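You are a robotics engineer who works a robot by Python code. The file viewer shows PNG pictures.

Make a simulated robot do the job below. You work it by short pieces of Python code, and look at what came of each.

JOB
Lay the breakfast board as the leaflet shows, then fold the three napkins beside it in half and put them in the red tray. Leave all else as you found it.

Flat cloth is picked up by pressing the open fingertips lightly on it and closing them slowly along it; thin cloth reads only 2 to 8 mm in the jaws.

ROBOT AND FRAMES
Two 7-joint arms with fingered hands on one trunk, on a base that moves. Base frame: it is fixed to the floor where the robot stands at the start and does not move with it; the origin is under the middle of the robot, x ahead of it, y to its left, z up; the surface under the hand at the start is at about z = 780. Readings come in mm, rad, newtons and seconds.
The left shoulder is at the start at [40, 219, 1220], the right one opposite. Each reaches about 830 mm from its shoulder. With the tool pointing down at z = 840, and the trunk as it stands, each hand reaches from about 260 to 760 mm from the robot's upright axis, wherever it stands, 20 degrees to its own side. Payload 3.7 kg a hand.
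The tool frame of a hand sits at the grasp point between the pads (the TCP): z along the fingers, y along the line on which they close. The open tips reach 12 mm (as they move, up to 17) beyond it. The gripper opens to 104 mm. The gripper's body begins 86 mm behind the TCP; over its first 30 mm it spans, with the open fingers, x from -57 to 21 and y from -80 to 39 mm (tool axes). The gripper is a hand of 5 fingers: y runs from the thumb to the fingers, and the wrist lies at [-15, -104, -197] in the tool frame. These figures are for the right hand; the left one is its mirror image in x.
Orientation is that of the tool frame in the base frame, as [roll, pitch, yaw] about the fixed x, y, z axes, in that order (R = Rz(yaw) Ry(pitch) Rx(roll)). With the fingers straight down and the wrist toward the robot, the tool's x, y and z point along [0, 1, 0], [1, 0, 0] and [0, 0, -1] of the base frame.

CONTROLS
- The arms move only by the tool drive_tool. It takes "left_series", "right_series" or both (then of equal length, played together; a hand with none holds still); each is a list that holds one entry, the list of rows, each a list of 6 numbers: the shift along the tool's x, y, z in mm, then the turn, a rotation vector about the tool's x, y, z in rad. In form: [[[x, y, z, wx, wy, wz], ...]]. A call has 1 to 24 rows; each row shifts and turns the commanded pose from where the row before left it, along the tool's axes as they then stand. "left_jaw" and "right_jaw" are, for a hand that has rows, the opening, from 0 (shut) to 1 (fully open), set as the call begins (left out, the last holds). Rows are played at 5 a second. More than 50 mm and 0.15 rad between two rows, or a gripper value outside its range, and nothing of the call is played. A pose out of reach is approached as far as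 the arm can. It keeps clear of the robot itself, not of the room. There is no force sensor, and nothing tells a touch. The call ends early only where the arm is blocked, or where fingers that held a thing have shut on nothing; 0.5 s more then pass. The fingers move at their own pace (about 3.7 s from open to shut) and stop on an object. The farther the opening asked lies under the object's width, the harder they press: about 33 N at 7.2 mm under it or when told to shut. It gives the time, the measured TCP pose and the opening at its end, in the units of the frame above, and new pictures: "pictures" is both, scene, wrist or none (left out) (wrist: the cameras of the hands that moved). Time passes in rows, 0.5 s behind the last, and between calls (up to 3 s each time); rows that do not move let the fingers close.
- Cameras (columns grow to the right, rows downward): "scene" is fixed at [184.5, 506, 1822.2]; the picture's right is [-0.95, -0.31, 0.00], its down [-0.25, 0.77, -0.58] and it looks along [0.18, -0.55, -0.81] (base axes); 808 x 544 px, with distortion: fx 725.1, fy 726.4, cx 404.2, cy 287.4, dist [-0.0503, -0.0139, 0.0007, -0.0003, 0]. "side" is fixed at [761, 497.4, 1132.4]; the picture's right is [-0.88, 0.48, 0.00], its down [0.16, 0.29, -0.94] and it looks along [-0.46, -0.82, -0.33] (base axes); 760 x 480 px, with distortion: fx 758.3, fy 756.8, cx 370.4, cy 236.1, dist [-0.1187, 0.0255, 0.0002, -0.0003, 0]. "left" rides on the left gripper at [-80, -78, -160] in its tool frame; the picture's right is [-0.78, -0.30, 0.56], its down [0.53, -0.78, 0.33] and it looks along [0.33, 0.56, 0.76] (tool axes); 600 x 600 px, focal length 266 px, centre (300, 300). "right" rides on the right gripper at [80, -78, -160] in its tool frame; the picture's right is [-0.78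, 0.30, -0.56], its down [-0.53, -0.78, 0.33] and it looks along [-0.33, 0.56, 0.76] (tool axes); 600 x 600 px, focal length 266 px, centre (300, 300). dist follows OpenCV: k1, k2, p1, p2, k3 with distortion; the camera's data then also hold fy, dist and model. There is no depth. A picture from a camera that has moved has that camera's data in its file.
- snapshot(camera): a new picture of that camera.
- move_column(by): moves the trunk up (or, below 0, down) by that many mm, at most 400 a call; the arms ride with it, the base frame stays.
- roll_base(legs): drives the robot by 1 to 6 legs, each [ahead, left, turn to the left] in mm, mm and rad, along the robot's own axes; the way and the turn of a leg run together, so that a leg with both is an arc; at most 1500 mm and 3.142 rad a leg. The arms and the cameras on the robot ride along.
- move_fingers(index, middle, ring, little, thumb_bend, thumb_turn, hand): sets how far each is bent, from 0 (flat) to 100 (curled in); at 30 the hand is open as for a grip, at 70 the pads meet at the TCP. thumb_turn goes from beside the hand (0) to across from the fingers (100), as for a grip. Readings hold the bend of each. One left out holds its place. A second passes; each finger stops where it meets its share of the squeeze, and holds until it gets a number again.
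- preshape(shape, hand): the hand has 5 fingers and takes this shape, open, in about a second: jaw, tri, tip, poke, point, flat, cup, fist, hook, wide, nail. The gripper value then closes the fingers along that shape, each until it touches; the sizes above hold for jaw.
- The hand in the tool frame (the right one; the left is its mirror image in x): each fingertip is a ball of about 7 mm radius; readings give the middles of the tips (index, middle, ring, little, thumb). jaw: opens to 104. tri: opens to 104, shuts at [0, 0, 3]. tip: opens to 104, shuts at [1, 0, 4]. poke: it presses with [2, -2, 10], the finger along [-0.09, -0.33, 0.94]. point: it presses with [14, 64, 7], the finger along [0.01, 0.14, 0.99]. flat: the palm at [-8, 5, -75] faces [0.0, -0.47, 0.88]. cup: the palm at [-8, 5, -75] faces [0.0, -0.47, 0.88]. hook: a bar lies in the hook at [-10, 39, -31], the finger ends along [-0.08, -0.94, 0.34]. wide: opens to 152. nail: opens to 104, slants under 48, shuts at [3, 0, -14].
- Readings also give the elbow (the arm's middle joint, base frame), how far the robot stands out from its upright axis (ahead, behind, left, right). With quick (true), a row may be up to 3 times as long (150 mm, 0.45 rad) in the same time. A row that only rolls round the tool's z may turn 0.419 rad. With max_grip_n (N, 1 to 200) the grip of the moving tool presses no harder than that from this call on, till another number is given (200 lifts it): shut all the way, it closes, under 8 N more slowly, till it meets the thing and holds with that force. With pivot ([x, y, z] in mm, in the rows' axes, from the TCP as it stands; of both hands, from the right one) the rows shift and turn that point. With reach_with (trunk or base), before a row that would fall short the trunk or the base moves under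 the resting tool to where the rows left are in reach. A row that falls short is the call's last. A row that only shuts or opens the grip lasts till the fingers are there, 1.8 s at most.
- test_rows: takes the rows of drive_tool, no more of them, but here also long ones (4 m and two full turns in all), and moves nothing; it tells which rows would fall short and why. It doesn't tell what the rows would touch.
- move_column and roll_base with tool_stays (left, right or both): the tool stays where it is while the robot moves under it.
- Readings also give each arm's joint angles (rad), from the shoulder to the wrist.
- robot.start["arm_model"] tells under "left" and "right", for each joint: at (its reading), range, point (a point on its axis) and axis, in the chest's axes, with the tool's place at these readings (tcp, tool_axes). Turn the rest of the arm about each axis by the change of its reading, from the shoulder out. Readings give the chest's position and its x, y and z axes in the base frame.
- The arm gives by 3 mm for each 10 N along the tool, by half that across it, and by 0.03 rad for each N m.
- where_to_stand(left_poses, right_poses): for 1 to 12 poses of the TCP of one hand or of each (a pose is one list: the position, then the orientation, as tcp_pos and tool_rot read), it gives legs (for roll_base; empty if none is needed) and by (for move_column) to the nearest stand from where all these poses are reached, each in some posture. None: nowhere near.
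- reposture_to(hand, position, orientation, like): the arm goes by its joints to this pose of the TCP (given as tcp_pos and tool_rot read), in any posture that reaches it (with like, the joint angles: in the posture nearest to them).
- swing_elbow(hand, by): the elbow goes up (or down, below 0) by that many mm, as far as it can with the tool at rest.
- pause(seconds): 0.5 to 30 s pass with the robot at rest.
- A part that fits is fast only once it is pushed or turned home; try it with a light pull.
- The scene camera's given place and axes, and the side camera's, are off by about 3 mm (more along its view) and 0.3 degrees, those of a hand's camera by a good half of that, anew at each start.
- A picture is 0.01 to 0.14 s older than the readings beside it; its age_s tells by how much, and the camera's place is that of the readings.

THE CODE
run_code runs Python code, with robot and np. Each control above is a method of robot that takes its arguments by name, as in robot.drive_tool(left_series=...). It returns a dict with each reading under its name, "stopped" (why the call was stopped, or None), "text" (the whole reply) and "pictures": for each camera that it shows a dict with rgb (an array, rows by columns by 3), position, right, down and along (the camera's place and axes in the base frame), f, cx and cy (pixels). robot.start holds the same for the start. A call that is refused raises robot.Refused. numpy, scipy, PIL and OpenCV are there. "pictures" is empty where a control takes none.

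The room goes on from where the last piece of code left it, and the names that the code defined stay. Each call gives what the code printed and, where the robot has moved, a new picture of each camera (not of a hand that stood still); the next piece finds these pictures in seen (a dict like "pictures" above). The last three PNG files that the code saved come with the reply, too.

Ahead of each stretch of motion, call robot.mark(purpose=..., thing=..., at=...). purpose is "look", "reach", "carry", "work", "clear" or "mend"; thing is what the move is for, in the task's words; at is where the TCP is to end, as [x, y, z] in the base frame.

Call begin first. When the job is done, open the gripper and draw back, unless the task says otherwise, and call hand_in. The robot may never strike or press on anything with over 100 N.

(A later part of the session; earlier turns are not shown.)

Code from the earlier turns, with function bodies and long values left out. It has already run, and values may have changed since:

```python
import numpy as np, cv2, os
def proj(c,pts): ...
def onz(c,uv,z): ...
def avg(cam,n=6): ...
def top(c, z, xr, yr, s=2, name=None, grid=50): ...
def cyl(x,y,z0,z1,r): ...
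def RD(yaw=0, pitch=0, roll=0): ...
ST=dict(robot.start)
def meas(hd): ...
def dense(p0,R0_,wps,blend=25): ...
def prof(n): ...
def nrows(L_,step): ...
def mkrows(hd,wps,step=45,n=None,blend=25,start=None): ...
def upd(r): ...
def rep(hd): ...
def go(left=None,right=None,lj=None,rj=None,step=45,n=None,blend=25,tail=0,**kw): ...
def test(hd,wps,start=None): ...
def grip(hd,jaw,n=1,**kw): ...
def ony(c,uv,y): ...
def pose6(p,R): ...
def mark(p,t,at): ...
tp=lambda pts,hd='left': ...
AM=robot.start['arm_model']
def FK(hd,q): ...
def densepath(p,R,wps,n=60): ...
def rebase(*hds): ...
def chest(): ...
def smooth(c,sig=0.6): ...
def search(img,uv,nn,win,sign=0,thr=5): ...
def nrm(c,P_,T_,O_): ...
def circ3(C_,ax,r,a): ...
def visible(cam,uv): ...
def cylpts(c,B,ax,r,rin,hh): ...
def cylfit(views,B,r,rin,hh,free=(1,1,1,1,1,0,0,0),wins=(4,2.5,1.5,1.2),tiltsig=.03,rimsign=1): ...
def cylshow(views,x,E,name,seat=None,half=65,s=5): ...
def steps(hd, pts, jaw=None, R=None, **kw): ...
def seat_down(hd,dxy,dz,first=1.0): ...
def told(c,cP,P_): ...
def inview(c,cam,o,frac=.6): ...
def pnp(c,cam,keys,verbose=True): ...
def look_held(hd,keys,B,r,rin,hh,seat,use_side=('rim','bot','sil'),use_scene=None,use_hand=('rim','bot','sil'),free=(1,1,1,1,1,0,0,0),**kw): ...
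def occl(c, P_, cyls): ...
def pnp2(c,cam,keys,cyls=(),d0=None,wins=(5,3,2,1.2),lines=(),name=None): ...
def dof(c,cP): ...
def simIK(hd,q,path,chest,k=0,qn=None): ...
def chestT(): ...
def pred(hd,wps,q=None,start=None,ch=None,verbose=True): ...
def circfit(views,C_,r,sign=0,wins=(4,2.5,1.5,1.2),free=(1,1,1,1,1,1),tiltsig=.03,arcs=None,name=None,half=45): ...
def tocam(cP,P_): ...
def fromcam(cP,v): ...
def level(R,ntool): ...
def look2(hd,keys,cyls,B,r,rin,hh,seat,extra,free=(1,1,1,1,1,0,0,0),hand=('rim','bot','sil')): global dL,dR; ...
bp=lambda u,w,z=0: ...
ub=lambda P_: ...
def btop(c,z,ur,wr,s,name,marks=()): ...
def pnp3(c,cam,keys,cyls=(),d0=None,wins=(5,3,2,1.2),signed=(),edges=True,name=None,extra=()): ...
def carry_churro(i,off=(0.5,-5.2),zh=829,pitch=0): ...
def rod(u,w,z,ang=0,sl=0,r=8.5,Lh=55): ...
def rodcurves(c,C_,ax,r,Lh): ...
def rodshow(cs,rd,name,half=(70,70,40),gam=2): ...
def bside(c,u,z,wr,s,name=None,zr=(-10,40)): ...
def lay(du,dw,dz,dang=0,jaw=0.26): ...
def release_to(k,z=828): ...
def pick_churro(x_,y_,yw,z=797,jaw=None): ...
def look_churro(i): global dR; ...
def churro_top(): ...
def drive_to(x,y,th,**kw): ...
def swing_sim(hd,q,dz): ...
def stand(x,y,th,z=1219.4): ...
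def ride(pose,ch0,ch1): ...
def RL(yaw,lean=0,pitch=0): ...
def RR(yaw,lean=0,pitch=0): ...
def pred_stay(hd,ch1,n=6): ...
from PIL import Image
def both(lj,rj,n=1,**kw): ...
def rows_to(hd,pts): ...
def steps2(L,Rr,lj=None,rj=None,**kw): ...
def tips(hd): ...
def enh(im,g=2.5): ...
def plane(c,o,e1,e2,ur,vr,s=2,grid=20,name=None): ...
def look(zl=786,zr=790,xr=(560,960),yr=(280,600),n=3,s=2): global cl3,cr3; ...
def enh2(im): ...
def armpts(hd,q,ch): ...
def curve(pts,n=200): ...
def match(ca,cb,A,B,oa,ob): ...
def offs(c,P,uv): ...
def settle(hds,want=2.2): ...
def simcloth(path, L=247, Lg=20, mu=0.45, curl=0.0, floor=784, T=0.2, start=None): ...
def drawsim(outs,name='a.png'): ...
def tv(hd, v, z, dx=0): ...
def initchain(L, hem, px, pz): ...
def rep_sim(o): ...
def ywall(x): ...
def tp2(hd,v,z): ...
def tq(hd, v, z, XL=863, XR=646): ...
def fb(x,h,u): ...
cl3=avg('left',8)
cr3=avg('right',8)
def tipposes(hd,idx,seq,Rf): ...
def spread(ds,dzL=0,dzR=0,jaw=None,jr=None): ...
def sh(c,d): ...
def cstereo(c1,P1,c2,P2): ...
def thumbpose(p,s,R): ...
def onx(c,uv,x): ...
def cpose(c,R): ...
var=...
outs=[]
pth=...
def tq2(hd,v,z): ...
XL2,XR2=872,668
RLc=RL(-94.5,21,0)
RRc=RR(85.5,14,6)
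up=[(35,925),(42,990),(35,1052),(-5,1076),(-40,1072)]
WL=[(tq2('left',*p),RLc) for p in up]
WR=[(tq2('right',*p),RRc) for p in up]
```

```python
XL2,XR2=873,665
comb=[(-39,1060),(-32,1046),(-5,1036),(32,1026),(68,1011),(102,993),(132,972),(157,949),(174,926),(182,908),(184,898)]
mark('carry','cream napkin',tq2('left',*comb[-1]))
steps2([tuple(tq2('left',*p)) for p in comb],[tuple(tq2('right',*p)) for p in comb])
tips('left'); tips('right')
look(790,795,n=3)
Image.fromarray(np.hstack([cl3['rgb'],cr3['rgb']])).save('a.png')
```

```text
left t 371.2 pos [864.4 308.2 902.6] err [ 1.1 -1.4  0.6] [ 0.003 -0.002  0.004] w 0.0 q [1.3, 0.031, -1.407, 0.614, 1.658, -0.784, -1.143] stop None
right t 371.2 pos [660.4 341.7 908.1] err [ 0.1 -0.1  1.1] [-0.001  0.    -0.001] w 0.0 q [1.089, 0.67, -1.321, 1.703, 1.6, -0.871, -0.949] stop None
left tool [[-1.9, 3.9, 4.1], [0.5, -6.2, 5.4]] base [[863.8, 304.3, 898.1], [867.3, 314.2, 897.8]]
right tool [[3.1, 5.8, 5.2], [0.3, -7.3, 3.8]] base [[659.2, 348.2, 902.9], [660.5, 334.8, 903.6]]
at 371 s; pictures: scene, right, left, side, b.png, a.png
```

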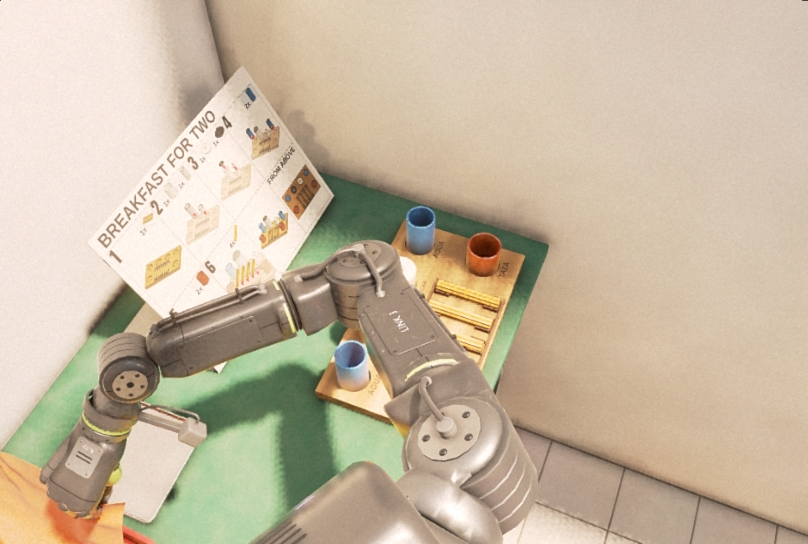

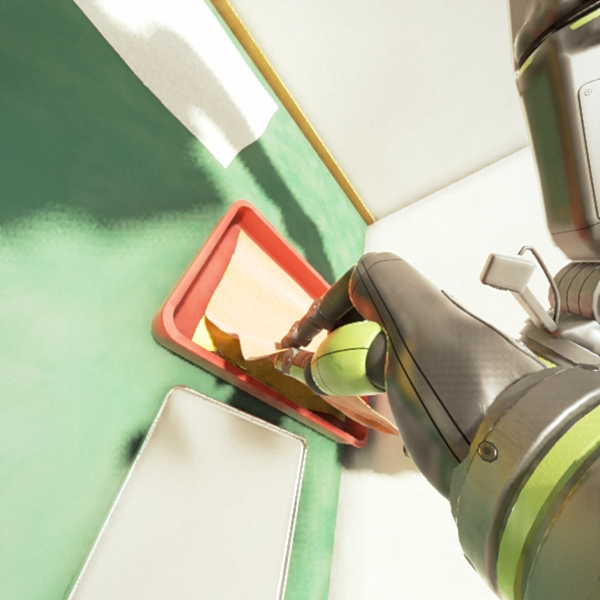

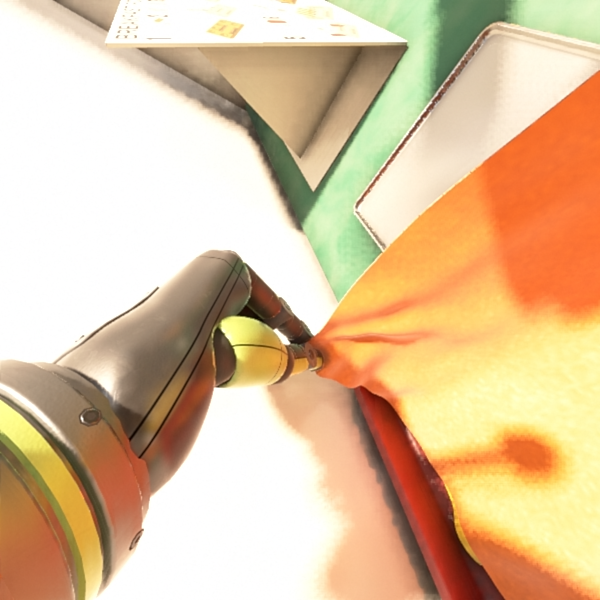

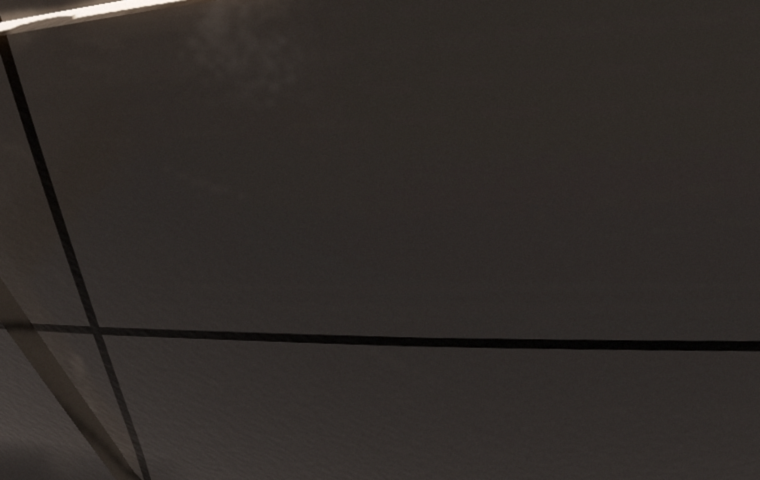

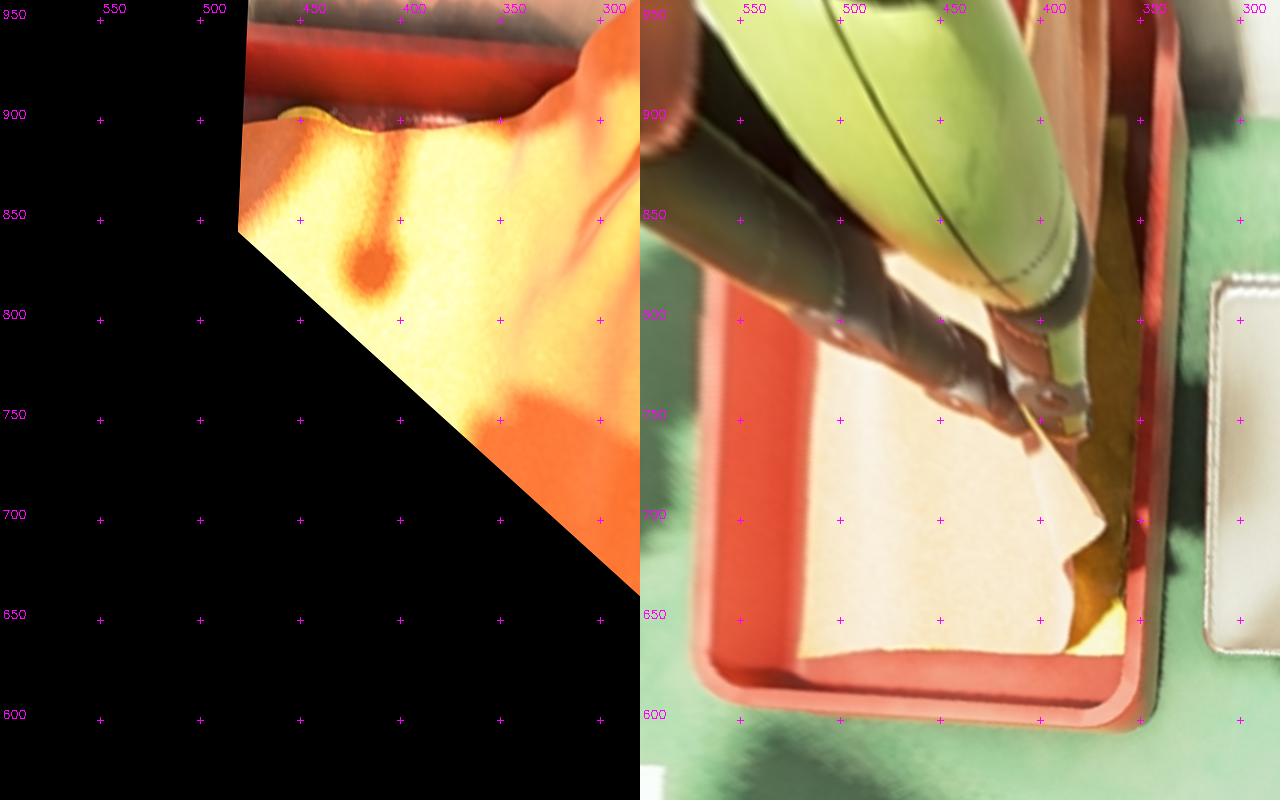

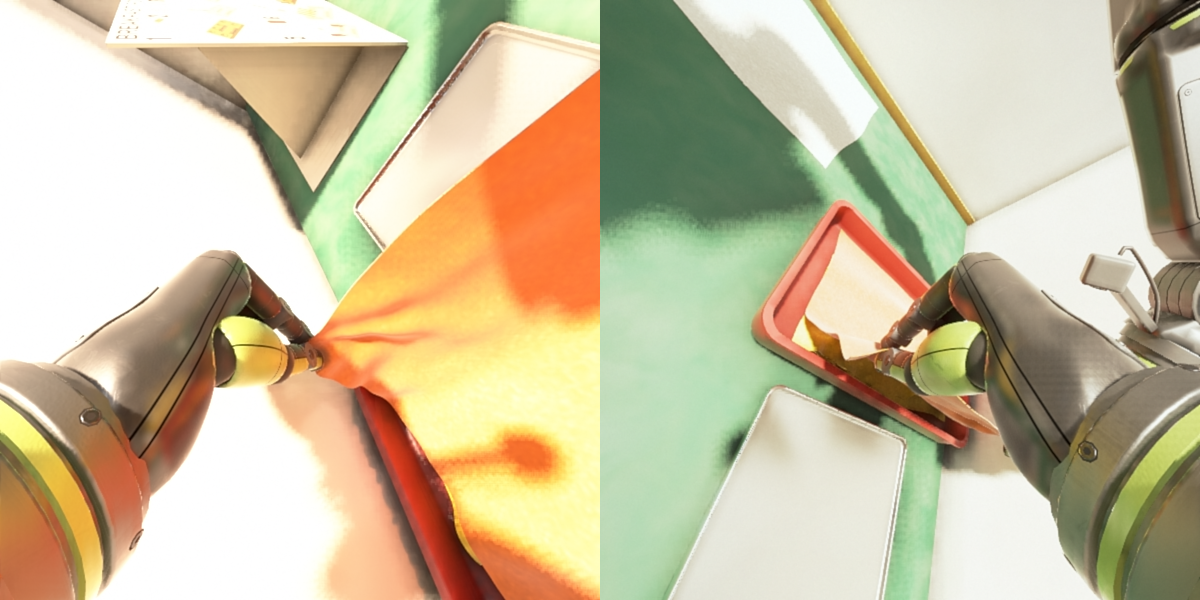

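```python
cl9=avg('left',5); cr9=avg('right',5); sc9=avg('scene',4)
Image.fromarray(cr9['rgb'][300:470,190:420]).resize((1150,850),Image.BICUBIC).save('a.png')
Image.fromarray(sc9['rgb'][420:544,0:180]).resize((1080,744),Image.BICUBIC).save('c.png')
pl=np.array([865.5,309.2,898]); pr=np.array([659.8,341.5,903.2])-[5,14,6]
im=cl9['rgb'].copy()
for t in np.linspace(0,0.8,17):
    u=proj(cl9,pl+t*(pr-pl))[0]; cv2.circle(im,(int(u[0]),int(u[1])),1,(0,0,255),-1)
Image.fromarray(im[20:420,280:600]).resize((960,1200),Image.BICUBIC).save('b.png')
for uv in [(320,332),(350,288),(385,247),(430,207),(490,160),(550,110),(600,70)]:
    print(uv,[onz(cl9,uv,z)[0].round().tolist() for z in (885,895,905)])
print(np.linalg.norm(pl-pr))
```

```text
(320, 332) [[860.0, 294.0, 885.0], [851.0, 301.0, 895.0], [842.0, 308.0, 905.0]]
(350, 288) [[817.0, 288.0, 885.0], [811.0, 296.0, 895.0], [805.0, 303.0, 905.0]]
(385, 247) [[780.0, 288.0, 885.0], [777.0, 296.0, 895.0], [774.0, 303.0, 905.0]]
(430, 207) [[747.0, 293.0, 885.0], [746.0, 301.0, 895.0], [746.0, 308.0, 905.0]]
(490, 160) [[717.0, 301.0, 885.0], [718.0, 308.0, 895.0], [720.0, 315.0, 905.0]]
(550, 110) [[693.0, 306.0, 885.0], [696.0, 313.0, 895.0], [699.0, 319.0, 905.0]]
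(600, 70) [[678.0, 310.0, 885.0], [682.0, 316.0, 895.0], [687.0, 322.0, 905.0]]
211.4947280666826
at 371 s; pictures: a.png, c.png, b.png
```

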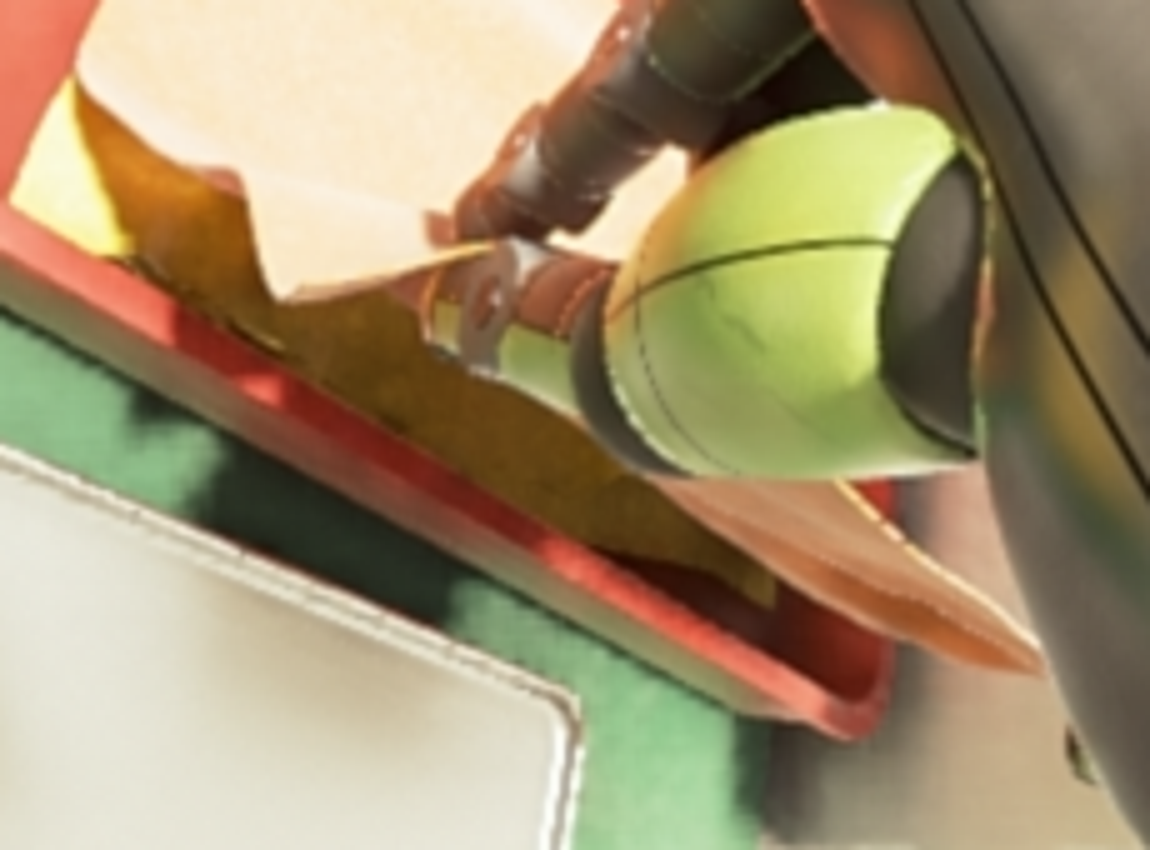

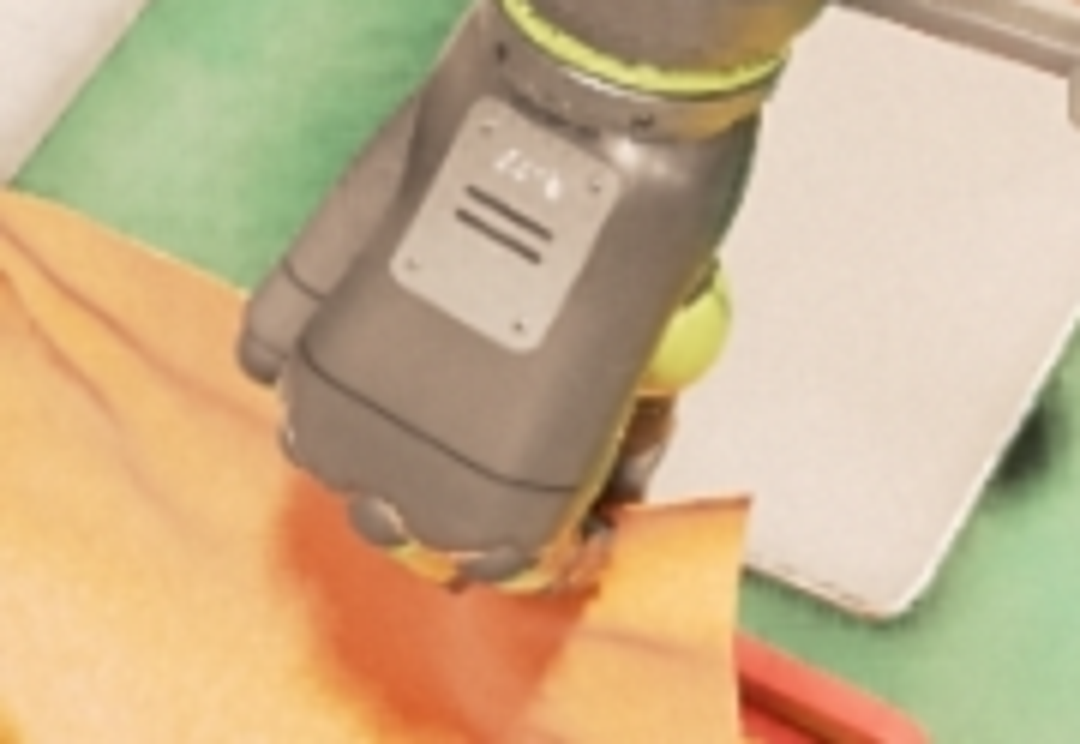

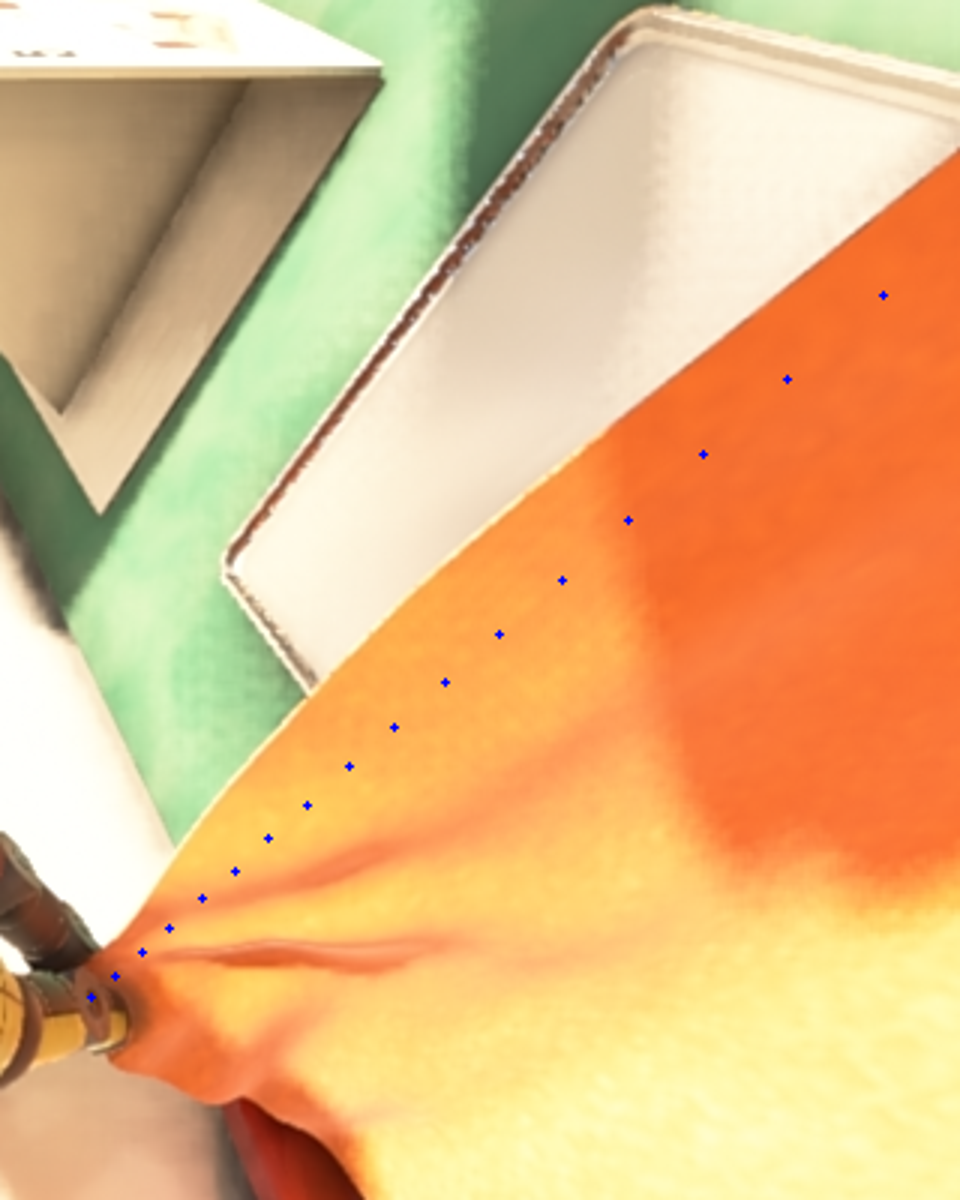

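```python
st=simcloth([(-40,1072)]+comb,L=247,Lg=20,mu=0.75,floor=788)[-1]; print(st[-1].round())
outs=[]
for pth in ([(184,898),(170,887),(146,871),(119,856),(92,844),(67,835),(47,830),(35,829)],[(184,898),(166,885),(140,867),(112,850),(85,836),(60,827),(42,825),(30,827)]):
    for Lg in (14,22):
        o=simcloth(pth+[pth[-1]],L=247,Lg=Lg,mu=0.6,floor=788,start=st); outs.append(o); rep_sim(o)
drawsim(outs,'a.png')
for p in (0,15,25):
    pred('left',[(tq2('left',35,829),RL(-94.5,21,p))])
for p in (0,-10):
    pred('right',[(tq2('right',35,829),RR(85.5,12,p))])
```

```text
[  9. 789.]
hem 8 fold 135 -> 127
hem 8 fold 125 -> 117
hem 8 fold 131 -> 123
hem 8 fold 124 -> 116
[875. 458. 833.] q [ 1.13  0.38 -1.34  0.83  1.75 -0.76 -1.39] elb [ 591.  726. 1095.] ey 607.0 726.0 ez 1095.0 margin j2 0.42 res 0.0
[875. 458. 833.] q [ 1.    0.39 -1.08  0.75  1.99 -0.8  -1.72] elb [ 575.  735. 1065.] ey 607.0 735.0 ez 1065.0 margin j2 0.42 res 0.0
[875. 458. 833.] q [ 0.94  0.35 -0.92  0.62  2.13 -0.9  -1.94] elb [ 567.  726. 1050.] ey 607.0 726.0 ez 1050.0 margin j2 0.42 res 0.0
[672. 490. 838.] q [ 1.07  0.21 -1.49  1.43  1.28 -0.82 -0.65] elb [ 464.  154. 1071.] ey 33.0 154.0 ez 1071.0 margin j2 0.62 res 0.0
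[672. 490. 838.] q [ 1.14  0.12 -1.54  1.39  1.2  -0.96 -0.54] elb [ 482.  179. 1087.] ey 33.0 179.0 ez 1087.0 margin j2 0.53 res 0.0
at 371 s; pictures: a.png
```

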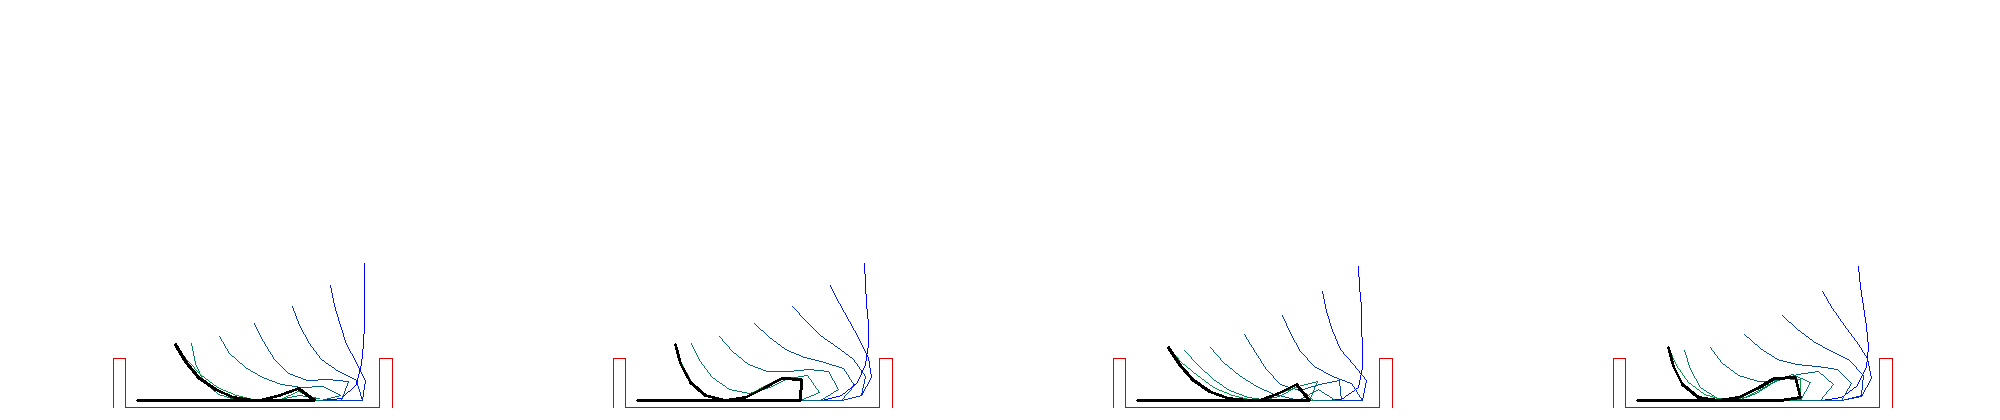

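```python
XL2,XR2=873.5,662
fbk=[(172,889),(150,874),(124,857),(98,840),(74,826),(55,817),(43,813),(39,812)]
Lp=[(tq2('left',*p),RL(-94.5,21,16*(i+1)/len(fbk))) for i,p in enumerate(fbk)]
Rp_=[(tq2('right',*p),RR(85.5,14-3*(i+1)/len(fbk),6-8*(i+1)/len(fbk))) for i,p in enumerate(fbk)]
mark('work','cream napkin',Lp[-1][0])
steps2(Lp,Rp_)
tips('left'); tips('right')
look(792,797,n=4)
Image.fromarray(np.hstack([cl3['rgb'],cr3['rgb']])).save('a.png')
```

```text
left t 374.0 pos [876.  454.7 816.4] err [0.9 1.1 0.4] [-0.    -0.003 -0.001] w 0.0 q [0.974, 0.347, -1.04, 0.667, 2.009, -0.813, -1.808] stop None
right t 374.0 pos [668.8 486.3 821.4] err [0.2 0.2 0.4] [-0.002 -0.005 -0.001] w 0.0 q [1.054, 0.204, -1.499, 1.407, 1.258, -0.838, -0.646] stop None
left tool [[-1.9, 3.9, 4.1], [-0.1, -7.4, 4.6]] base [[875.3, 449.7, 813.1], [878.0, 460.5, 810.2]]
right tool [[3.1, 5.8, 5.2], [0.3, -7.3, 3.8]] base [[667.2, 492.0, 815.5], [668.7, 478.9, 817.9]]
at 374 s; pictures: scene, right, left, side, b.png, a.png
```

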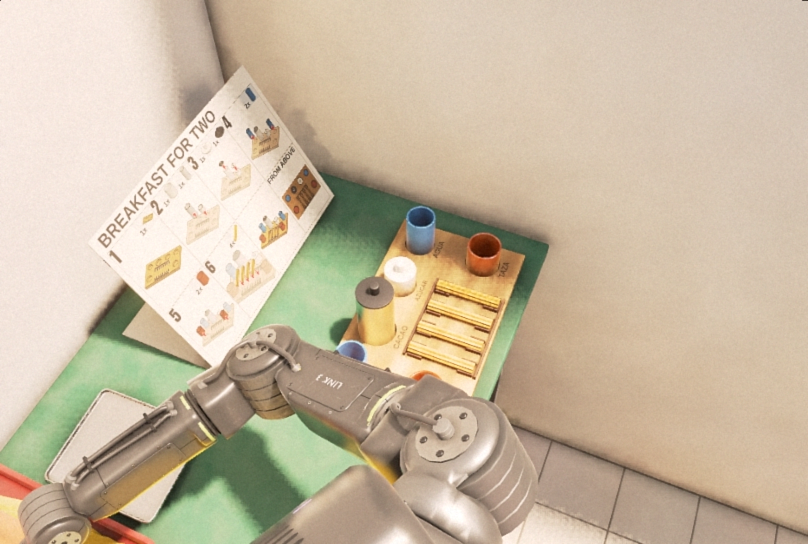

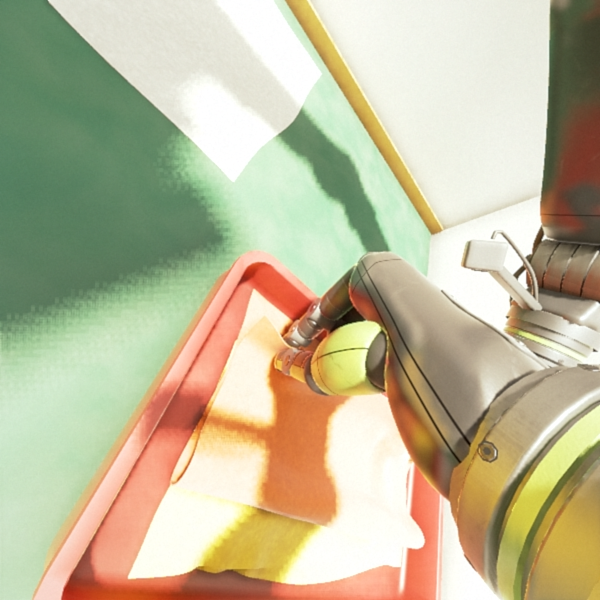

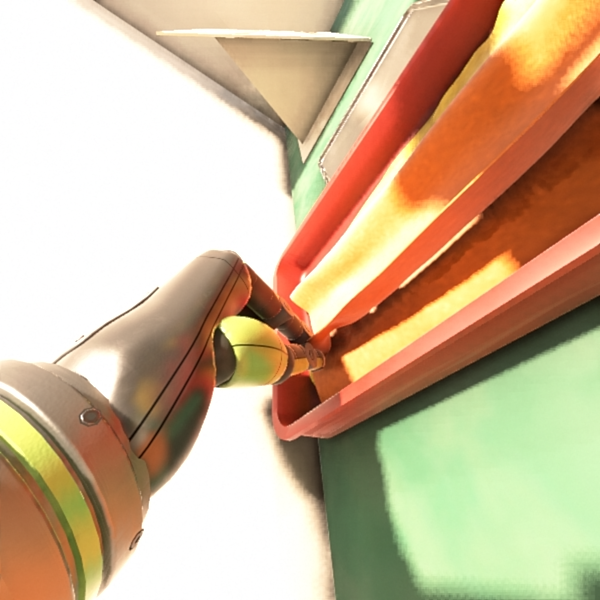

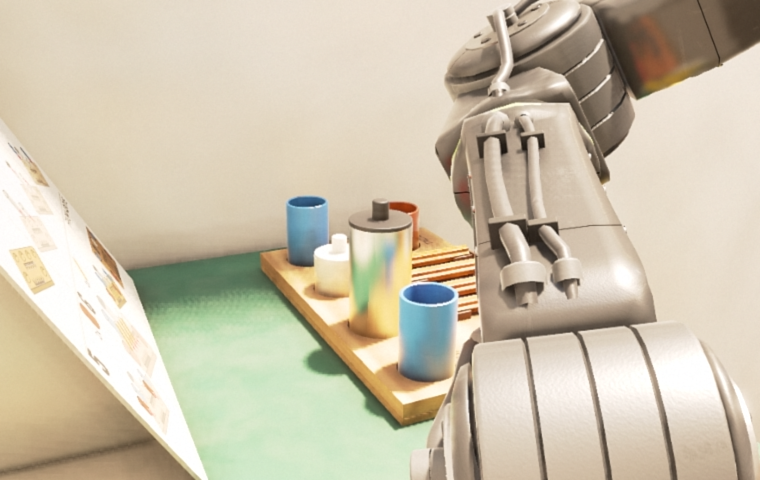

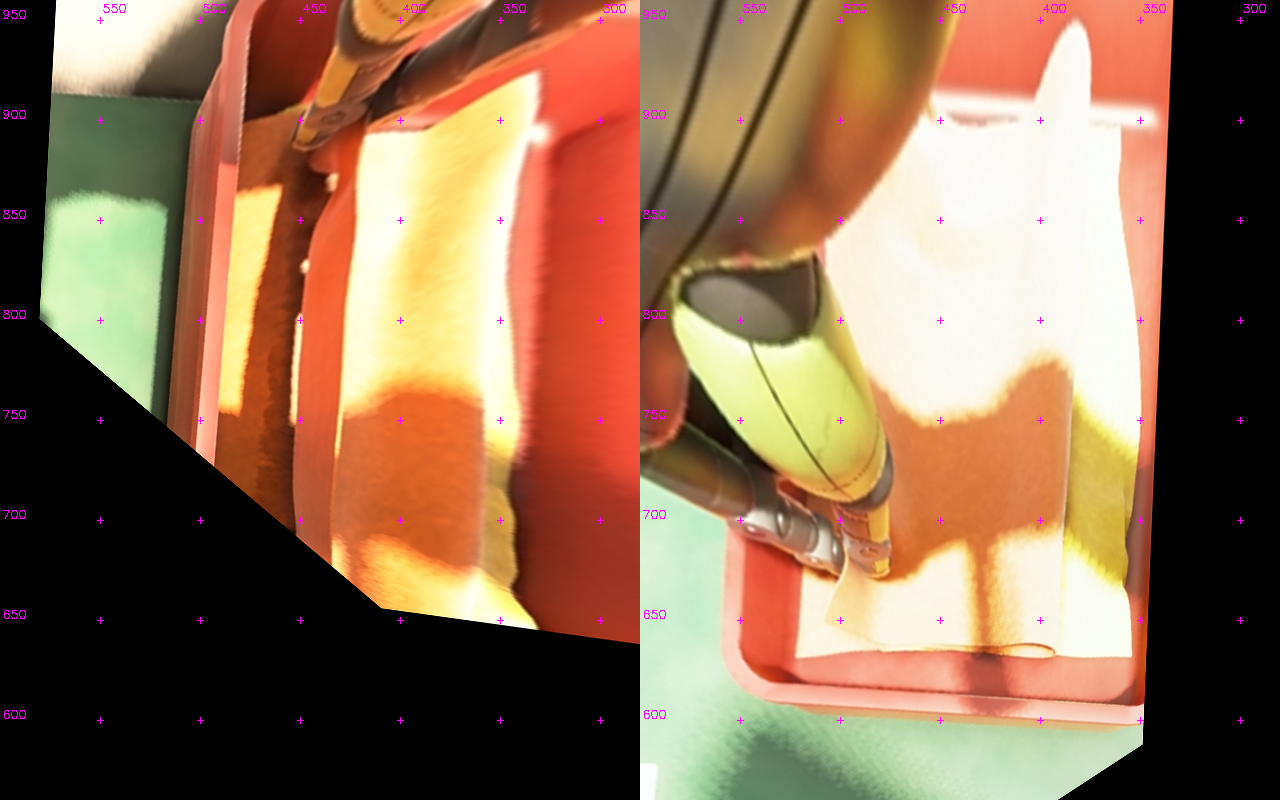

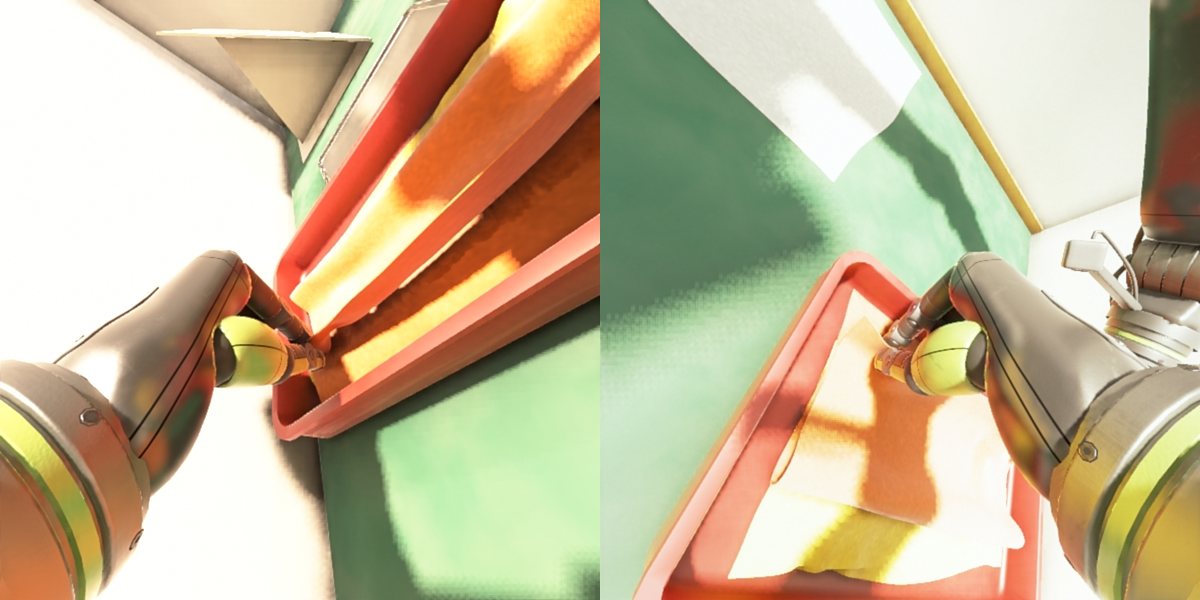

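```python
s1=[(34,812.5,12),(30,813,8)]
steps2([(tq2('left',v,z),RL(-94.5,21,p)) for v,z,p in s1],[tq2('right',v,z) for v,z,p in s1])
s2=[(30,813,6),(29,813.5,4),(28,815,2),(25,818,0),(20,824,0),(14,833,0),(9,848,0),(6,870,0),(5,885,0)]
mark('clear','cream napkin',tq2('left',5,885))
steps2([(tq2('left',v,z),RL(-94.5,21,p)) for v,z,p in s2],[(tq2('right',v,z),RR(85.5,11,-2+1.5*i)) for i,(v,z,p) in enumerate(s2)],lj=0.17,rj=0.17)
tips('left'); tips('right')
look(792,797,n=5)
Image.fromarray(np.hstack([cl3['rgb'],cr3['rgb']])).save('a.png')
```

```text
left t 374.9 pos [876.4 462.5 817.2] err [ 0.6 -0.1  0.2] [-0.004 -0.003  0.006] w 0.0 q [1.023, 0.382, -1.162, 0.763, 1.869, -0.766, -1.611] stop None
right t 374.9 pos [669.1 495.4 822.8] err [-0.2  0.3  0.8] [-0.002 -0.003 -0.002] w 0.0 q [1.056, 0.18, -1.499, 1.395, 1.248, -0.841, -0.632] stop None
left t 378.1 pos [878.1 486.2 888.6] err [ 0.3 -1.2 -0.4] [-0.005  0.004  0.002] w 17.7 q [1.199, 0.513, -1.318, 1.007, 1.719, -0.841, -1.276] stop None
right t 378.1 pos [671.  519.8 894.7] err [-0.3 -0.1  0.7] [0.002 0.002 0.   ] w 18.7 q [1.073, 0.236, -1.386, 1.51, 1.382, -0.794, -0.661] stop None
left tool [[-1.4, 16.5, 3.5], [0.2, -17.1, 3.3]] base [[876.8, 469.7, 884.9], [880.8, 503.1, 885.5]]
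right tool [[-0.3, 15.9, 4.3], [-0.7, -16.5, 3.8]] base [[673.4, 536.0, 893.4], [671.2, 504.1, 888.3]]
at 378 s; pictures: scene, right, left, side, b.png, a.png
```

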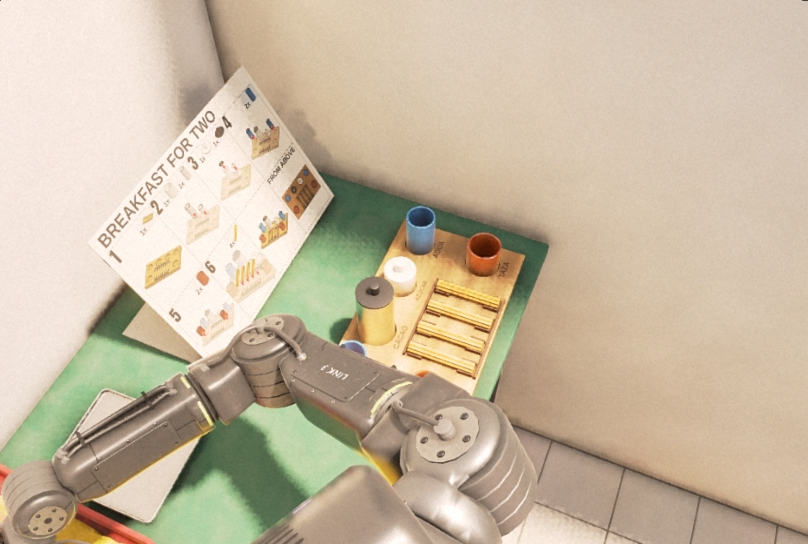

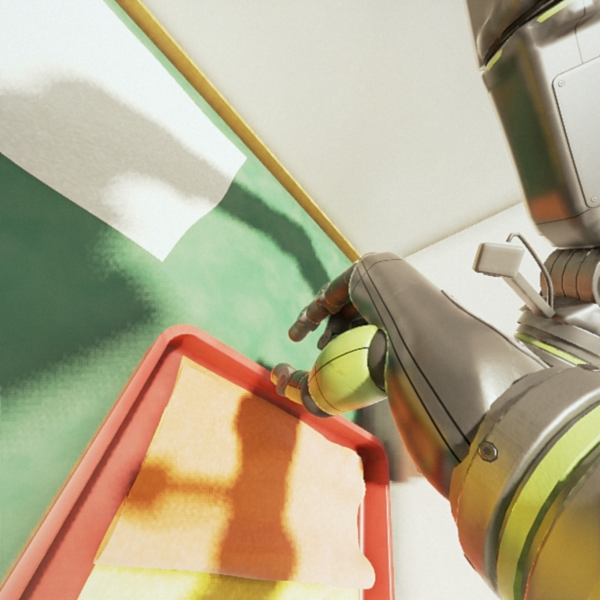

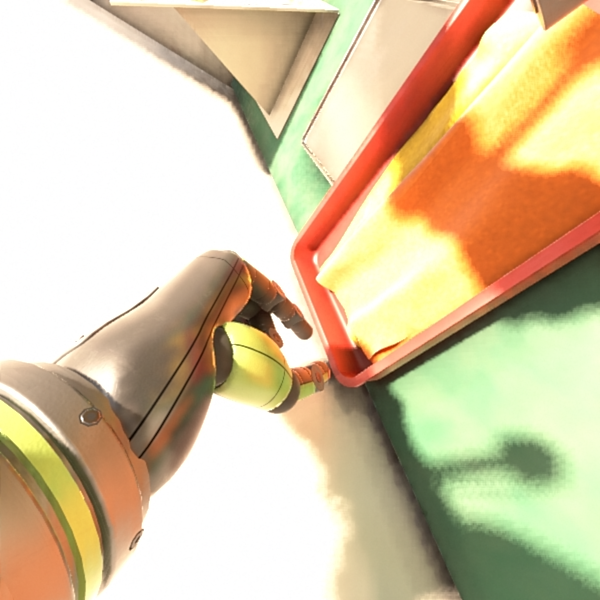

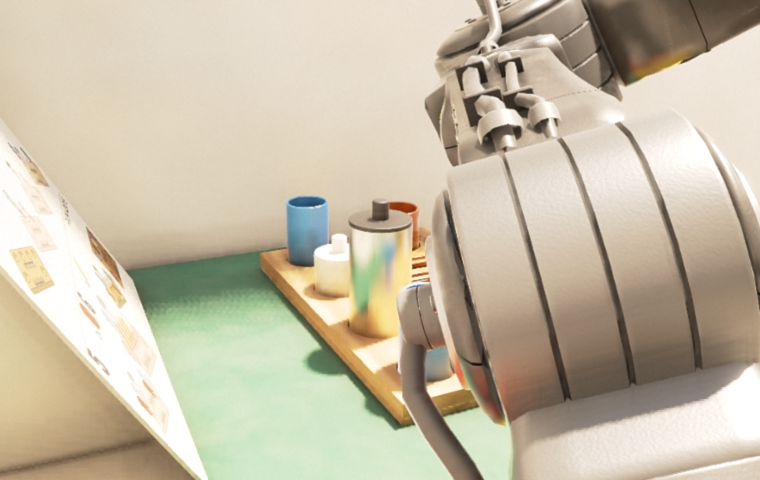

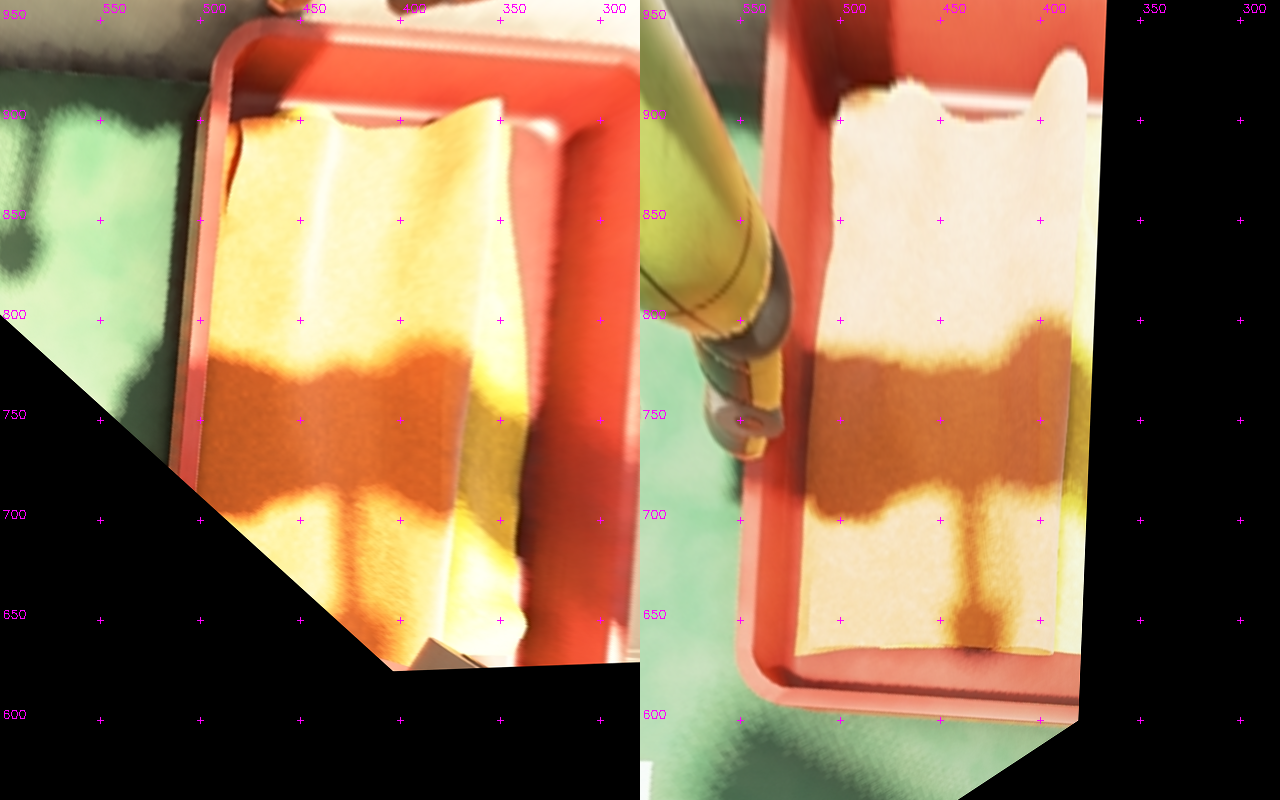

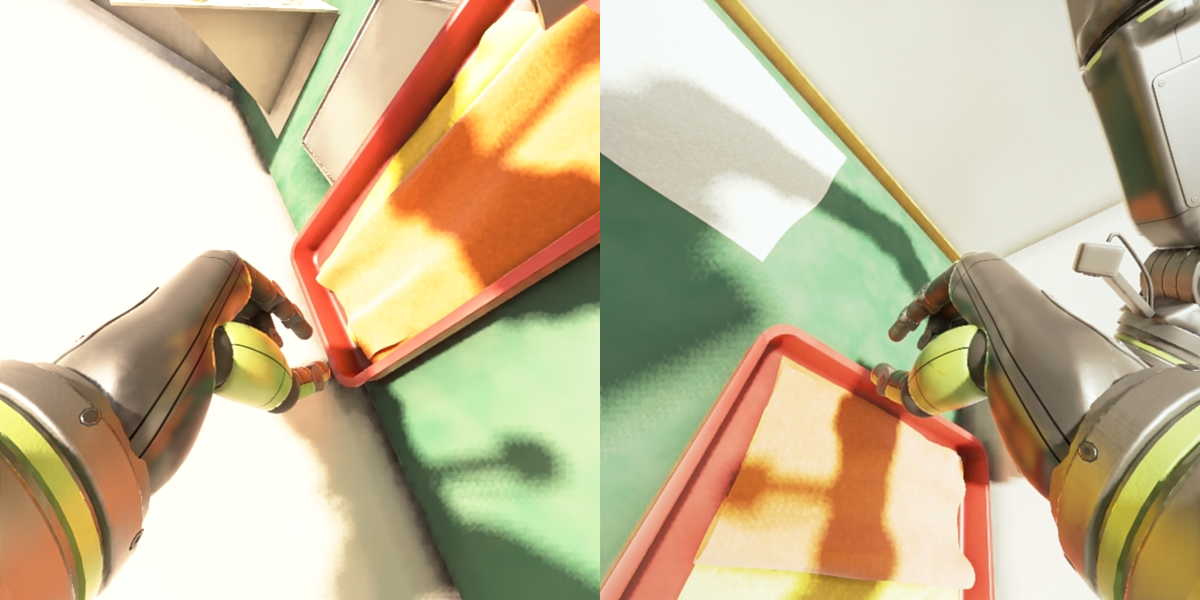

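```python
t=top(cr3,786,(280,680),(540,940),2); Image.fromarray(t).save('a.png')
print({k:v for k,v in ST.items() if 'chest' in k or 'elbow' in k or 'stands' in k or 'robot' in k or 'trunk' in k})
for uv in [(164,261),(246,158)]: print(onz(cr3,uv,786.5))
```

```text
{'left_elbow': [591.1, 766.1, 1121.0], 'right_elbow': [460.9, 147.0, 1075.0], 'trunk travel left (down, up)': [-457.0, 14.0], 'robot x, y, heading': [210.3, 483.6, -0.224], 'stands out': [690.0, 300.0, 430.0, 340.0], 'chest position': [216.3, 484.4, 1220.0], 'chest axes': [[0.9756, -0.2196, -0.0035], [0.2196, 0.9756, -0.0008], [0.0036, 0.0, 1.0]]}
[[581.82144617 603.94567035 786.5       ]]
[[600.48860336 870.620165   786.5       ]]
at 378 s; pictures: a.png
```

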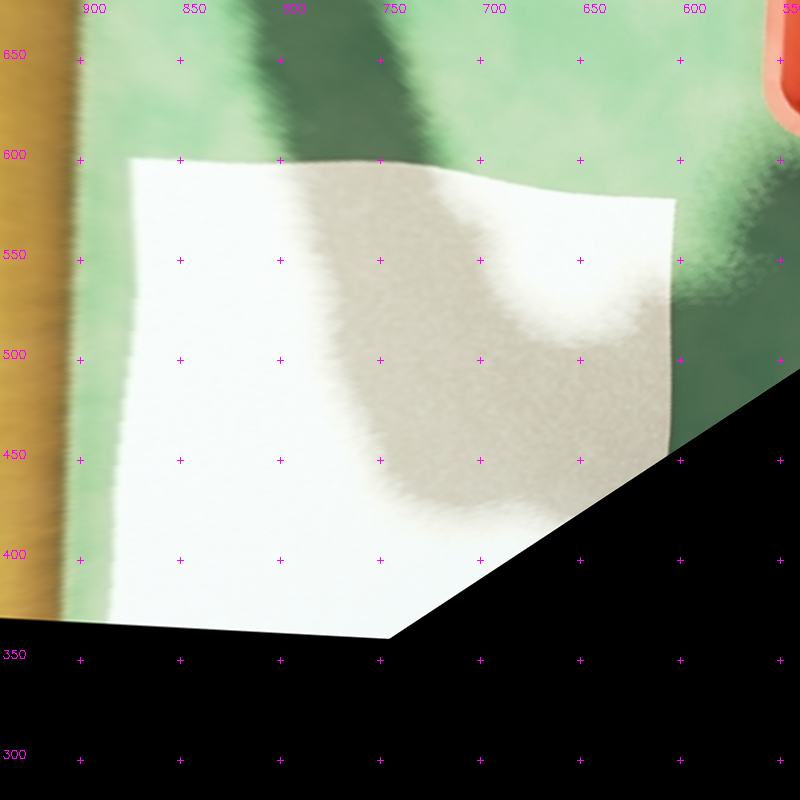

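```python
def evalpath(hd,wps,q,start,ch):
    p,R=start; cp,cR=ch; rng=np.array(AM[hd]['range']); Es=[];M=[];res=0
    for w in wps:
        pa=[(cR.T@(a-cp),cR.T@b) for a,b in densepath(p,R,[w],20)]
        o=simIK(hd,q,pa,np.zeros(3)); q=o[-1][0]; p,R=np.array(w[0],float),w[1]
        Q=np.array([a[0] for a in o]); Es+=list(np.array([a[1] for a in o])@cR.T+cp); M.append(np.minimum(Q-rng[:,0],rng[:,1]-Q).min()); res=max(res,max(a[2] for a in o))
    Es=np.array(Es); return q,(p,R),Es,min(M),res
ch0=chestT()
RLp=RL(-95,10,0.6); RRp=RR(85,8,0.5)
TL=[(np.array([560,628,850.]),RLp),(np.array([560,628,790.]),RLp),(np.array([560,560,1040.]),RLp)]
TR=[(np.array([338,660,850.]),RRp),(np.array([338,660,796.]),RRp),(np.array([338,592,1046.]),RRp)]
for x,y,th in [(-30,490,-0.22),(0,484,-0.22),(30,484,-0.22),(0,450,-0.22),(0,450,-0.1),(30,440,-0.1),(60,440,-0.1),(0,420,0),(40,400,0),(-20,520,-0.22)]:
    ch1=stand(x+6,y+1,th); out=[]
    for hd,T in (('left',TL),('right',TR)):
        q,e,Es,m,res=evalpath(hd,T,ST[hd+'_joint angles'],ride(meas(hd),ch0,ch1),ch1)
        out.append('%s eymax %.0f (x %.0f) ezmin %.0f mar %.2f res %.1f'%(hd,Es[:,1].max(),Es[Es[:,1].argmax(),0],Es[:,2].min(),m,res))
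    print((x,y,th),out)
```

```text
(-30, 490, -0.22) ['left eymax 876 (x 301) ezmin 1085 mar 0.80 res 0.0', 'right eymax 280 (x 223) ezmin 1034 mar 0.25 res 0.0']
(0, 484, -0.22) ['left eymax 894 (x 314) ezmin 1091 mar 0.83 res 0.0', 'right eymax 272 (x 246) ezmin 1025 mar 0.26 res 0.0']
(30, 484, -0.22) ['left eymax 912 (x 329) ezmin 1097 mar 0.79 res 0.0', 'right eymax 267 (x 268) ezmin 1015 mar 0.28 res 0.0']
(0, 450, -0.22) ['left eymax 874 (x 302) ezmin 1095 mar 0.80 res 0.0', 'right eymax 273 (x 246) ezmin 1029 mar 0.15 res 0.0']
(0, 450, -0.1) ['left eymax 860 (x 292) ezmin 1082 mar 0.78 res 0.0', 'right eymax 267 (x 270) ezmin 1024 mar 0.27 res 0.0']
(30, 440, -0.1) ['left eymax 875 (x 301) ezmin 1088 mar 0.80 res 0.0', 'right eymax 264 (x 291) ezmin 1015 mar 0.25 res 0.0']
(60, 440, -0.1) ['left eymax 893 (x 313) ezmin 1094 mar 0.77 res 0.0', 'right eymax 263 (x 329) ezmin 1005 mar 0.25 res 0.0']
(0, 420, 0) ['left eymax 829 (x 290) ezmin 1079 mar 0.73 res 0.0', 'right eymax 265 (x 287) ezmin 1024 mar 0.27 res 0.0']
(40, 400, 0) ['left eymax 844 (x 297) ezmin 1083 mar 0.75 res 0.0', 'right eymax 263 (x 314) ezmin 1015 mar 0.21 res 0.0']
(-20, 520, -0.22) ['left eymax 900 (x 316) ezmin 1084 mar 0.84 res 0.0', 'right eymax 278 (x 229) ezmin 1029 mar 0.36 res 0.0']
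at 378 s; pictures: none, as the robot has not moved
```

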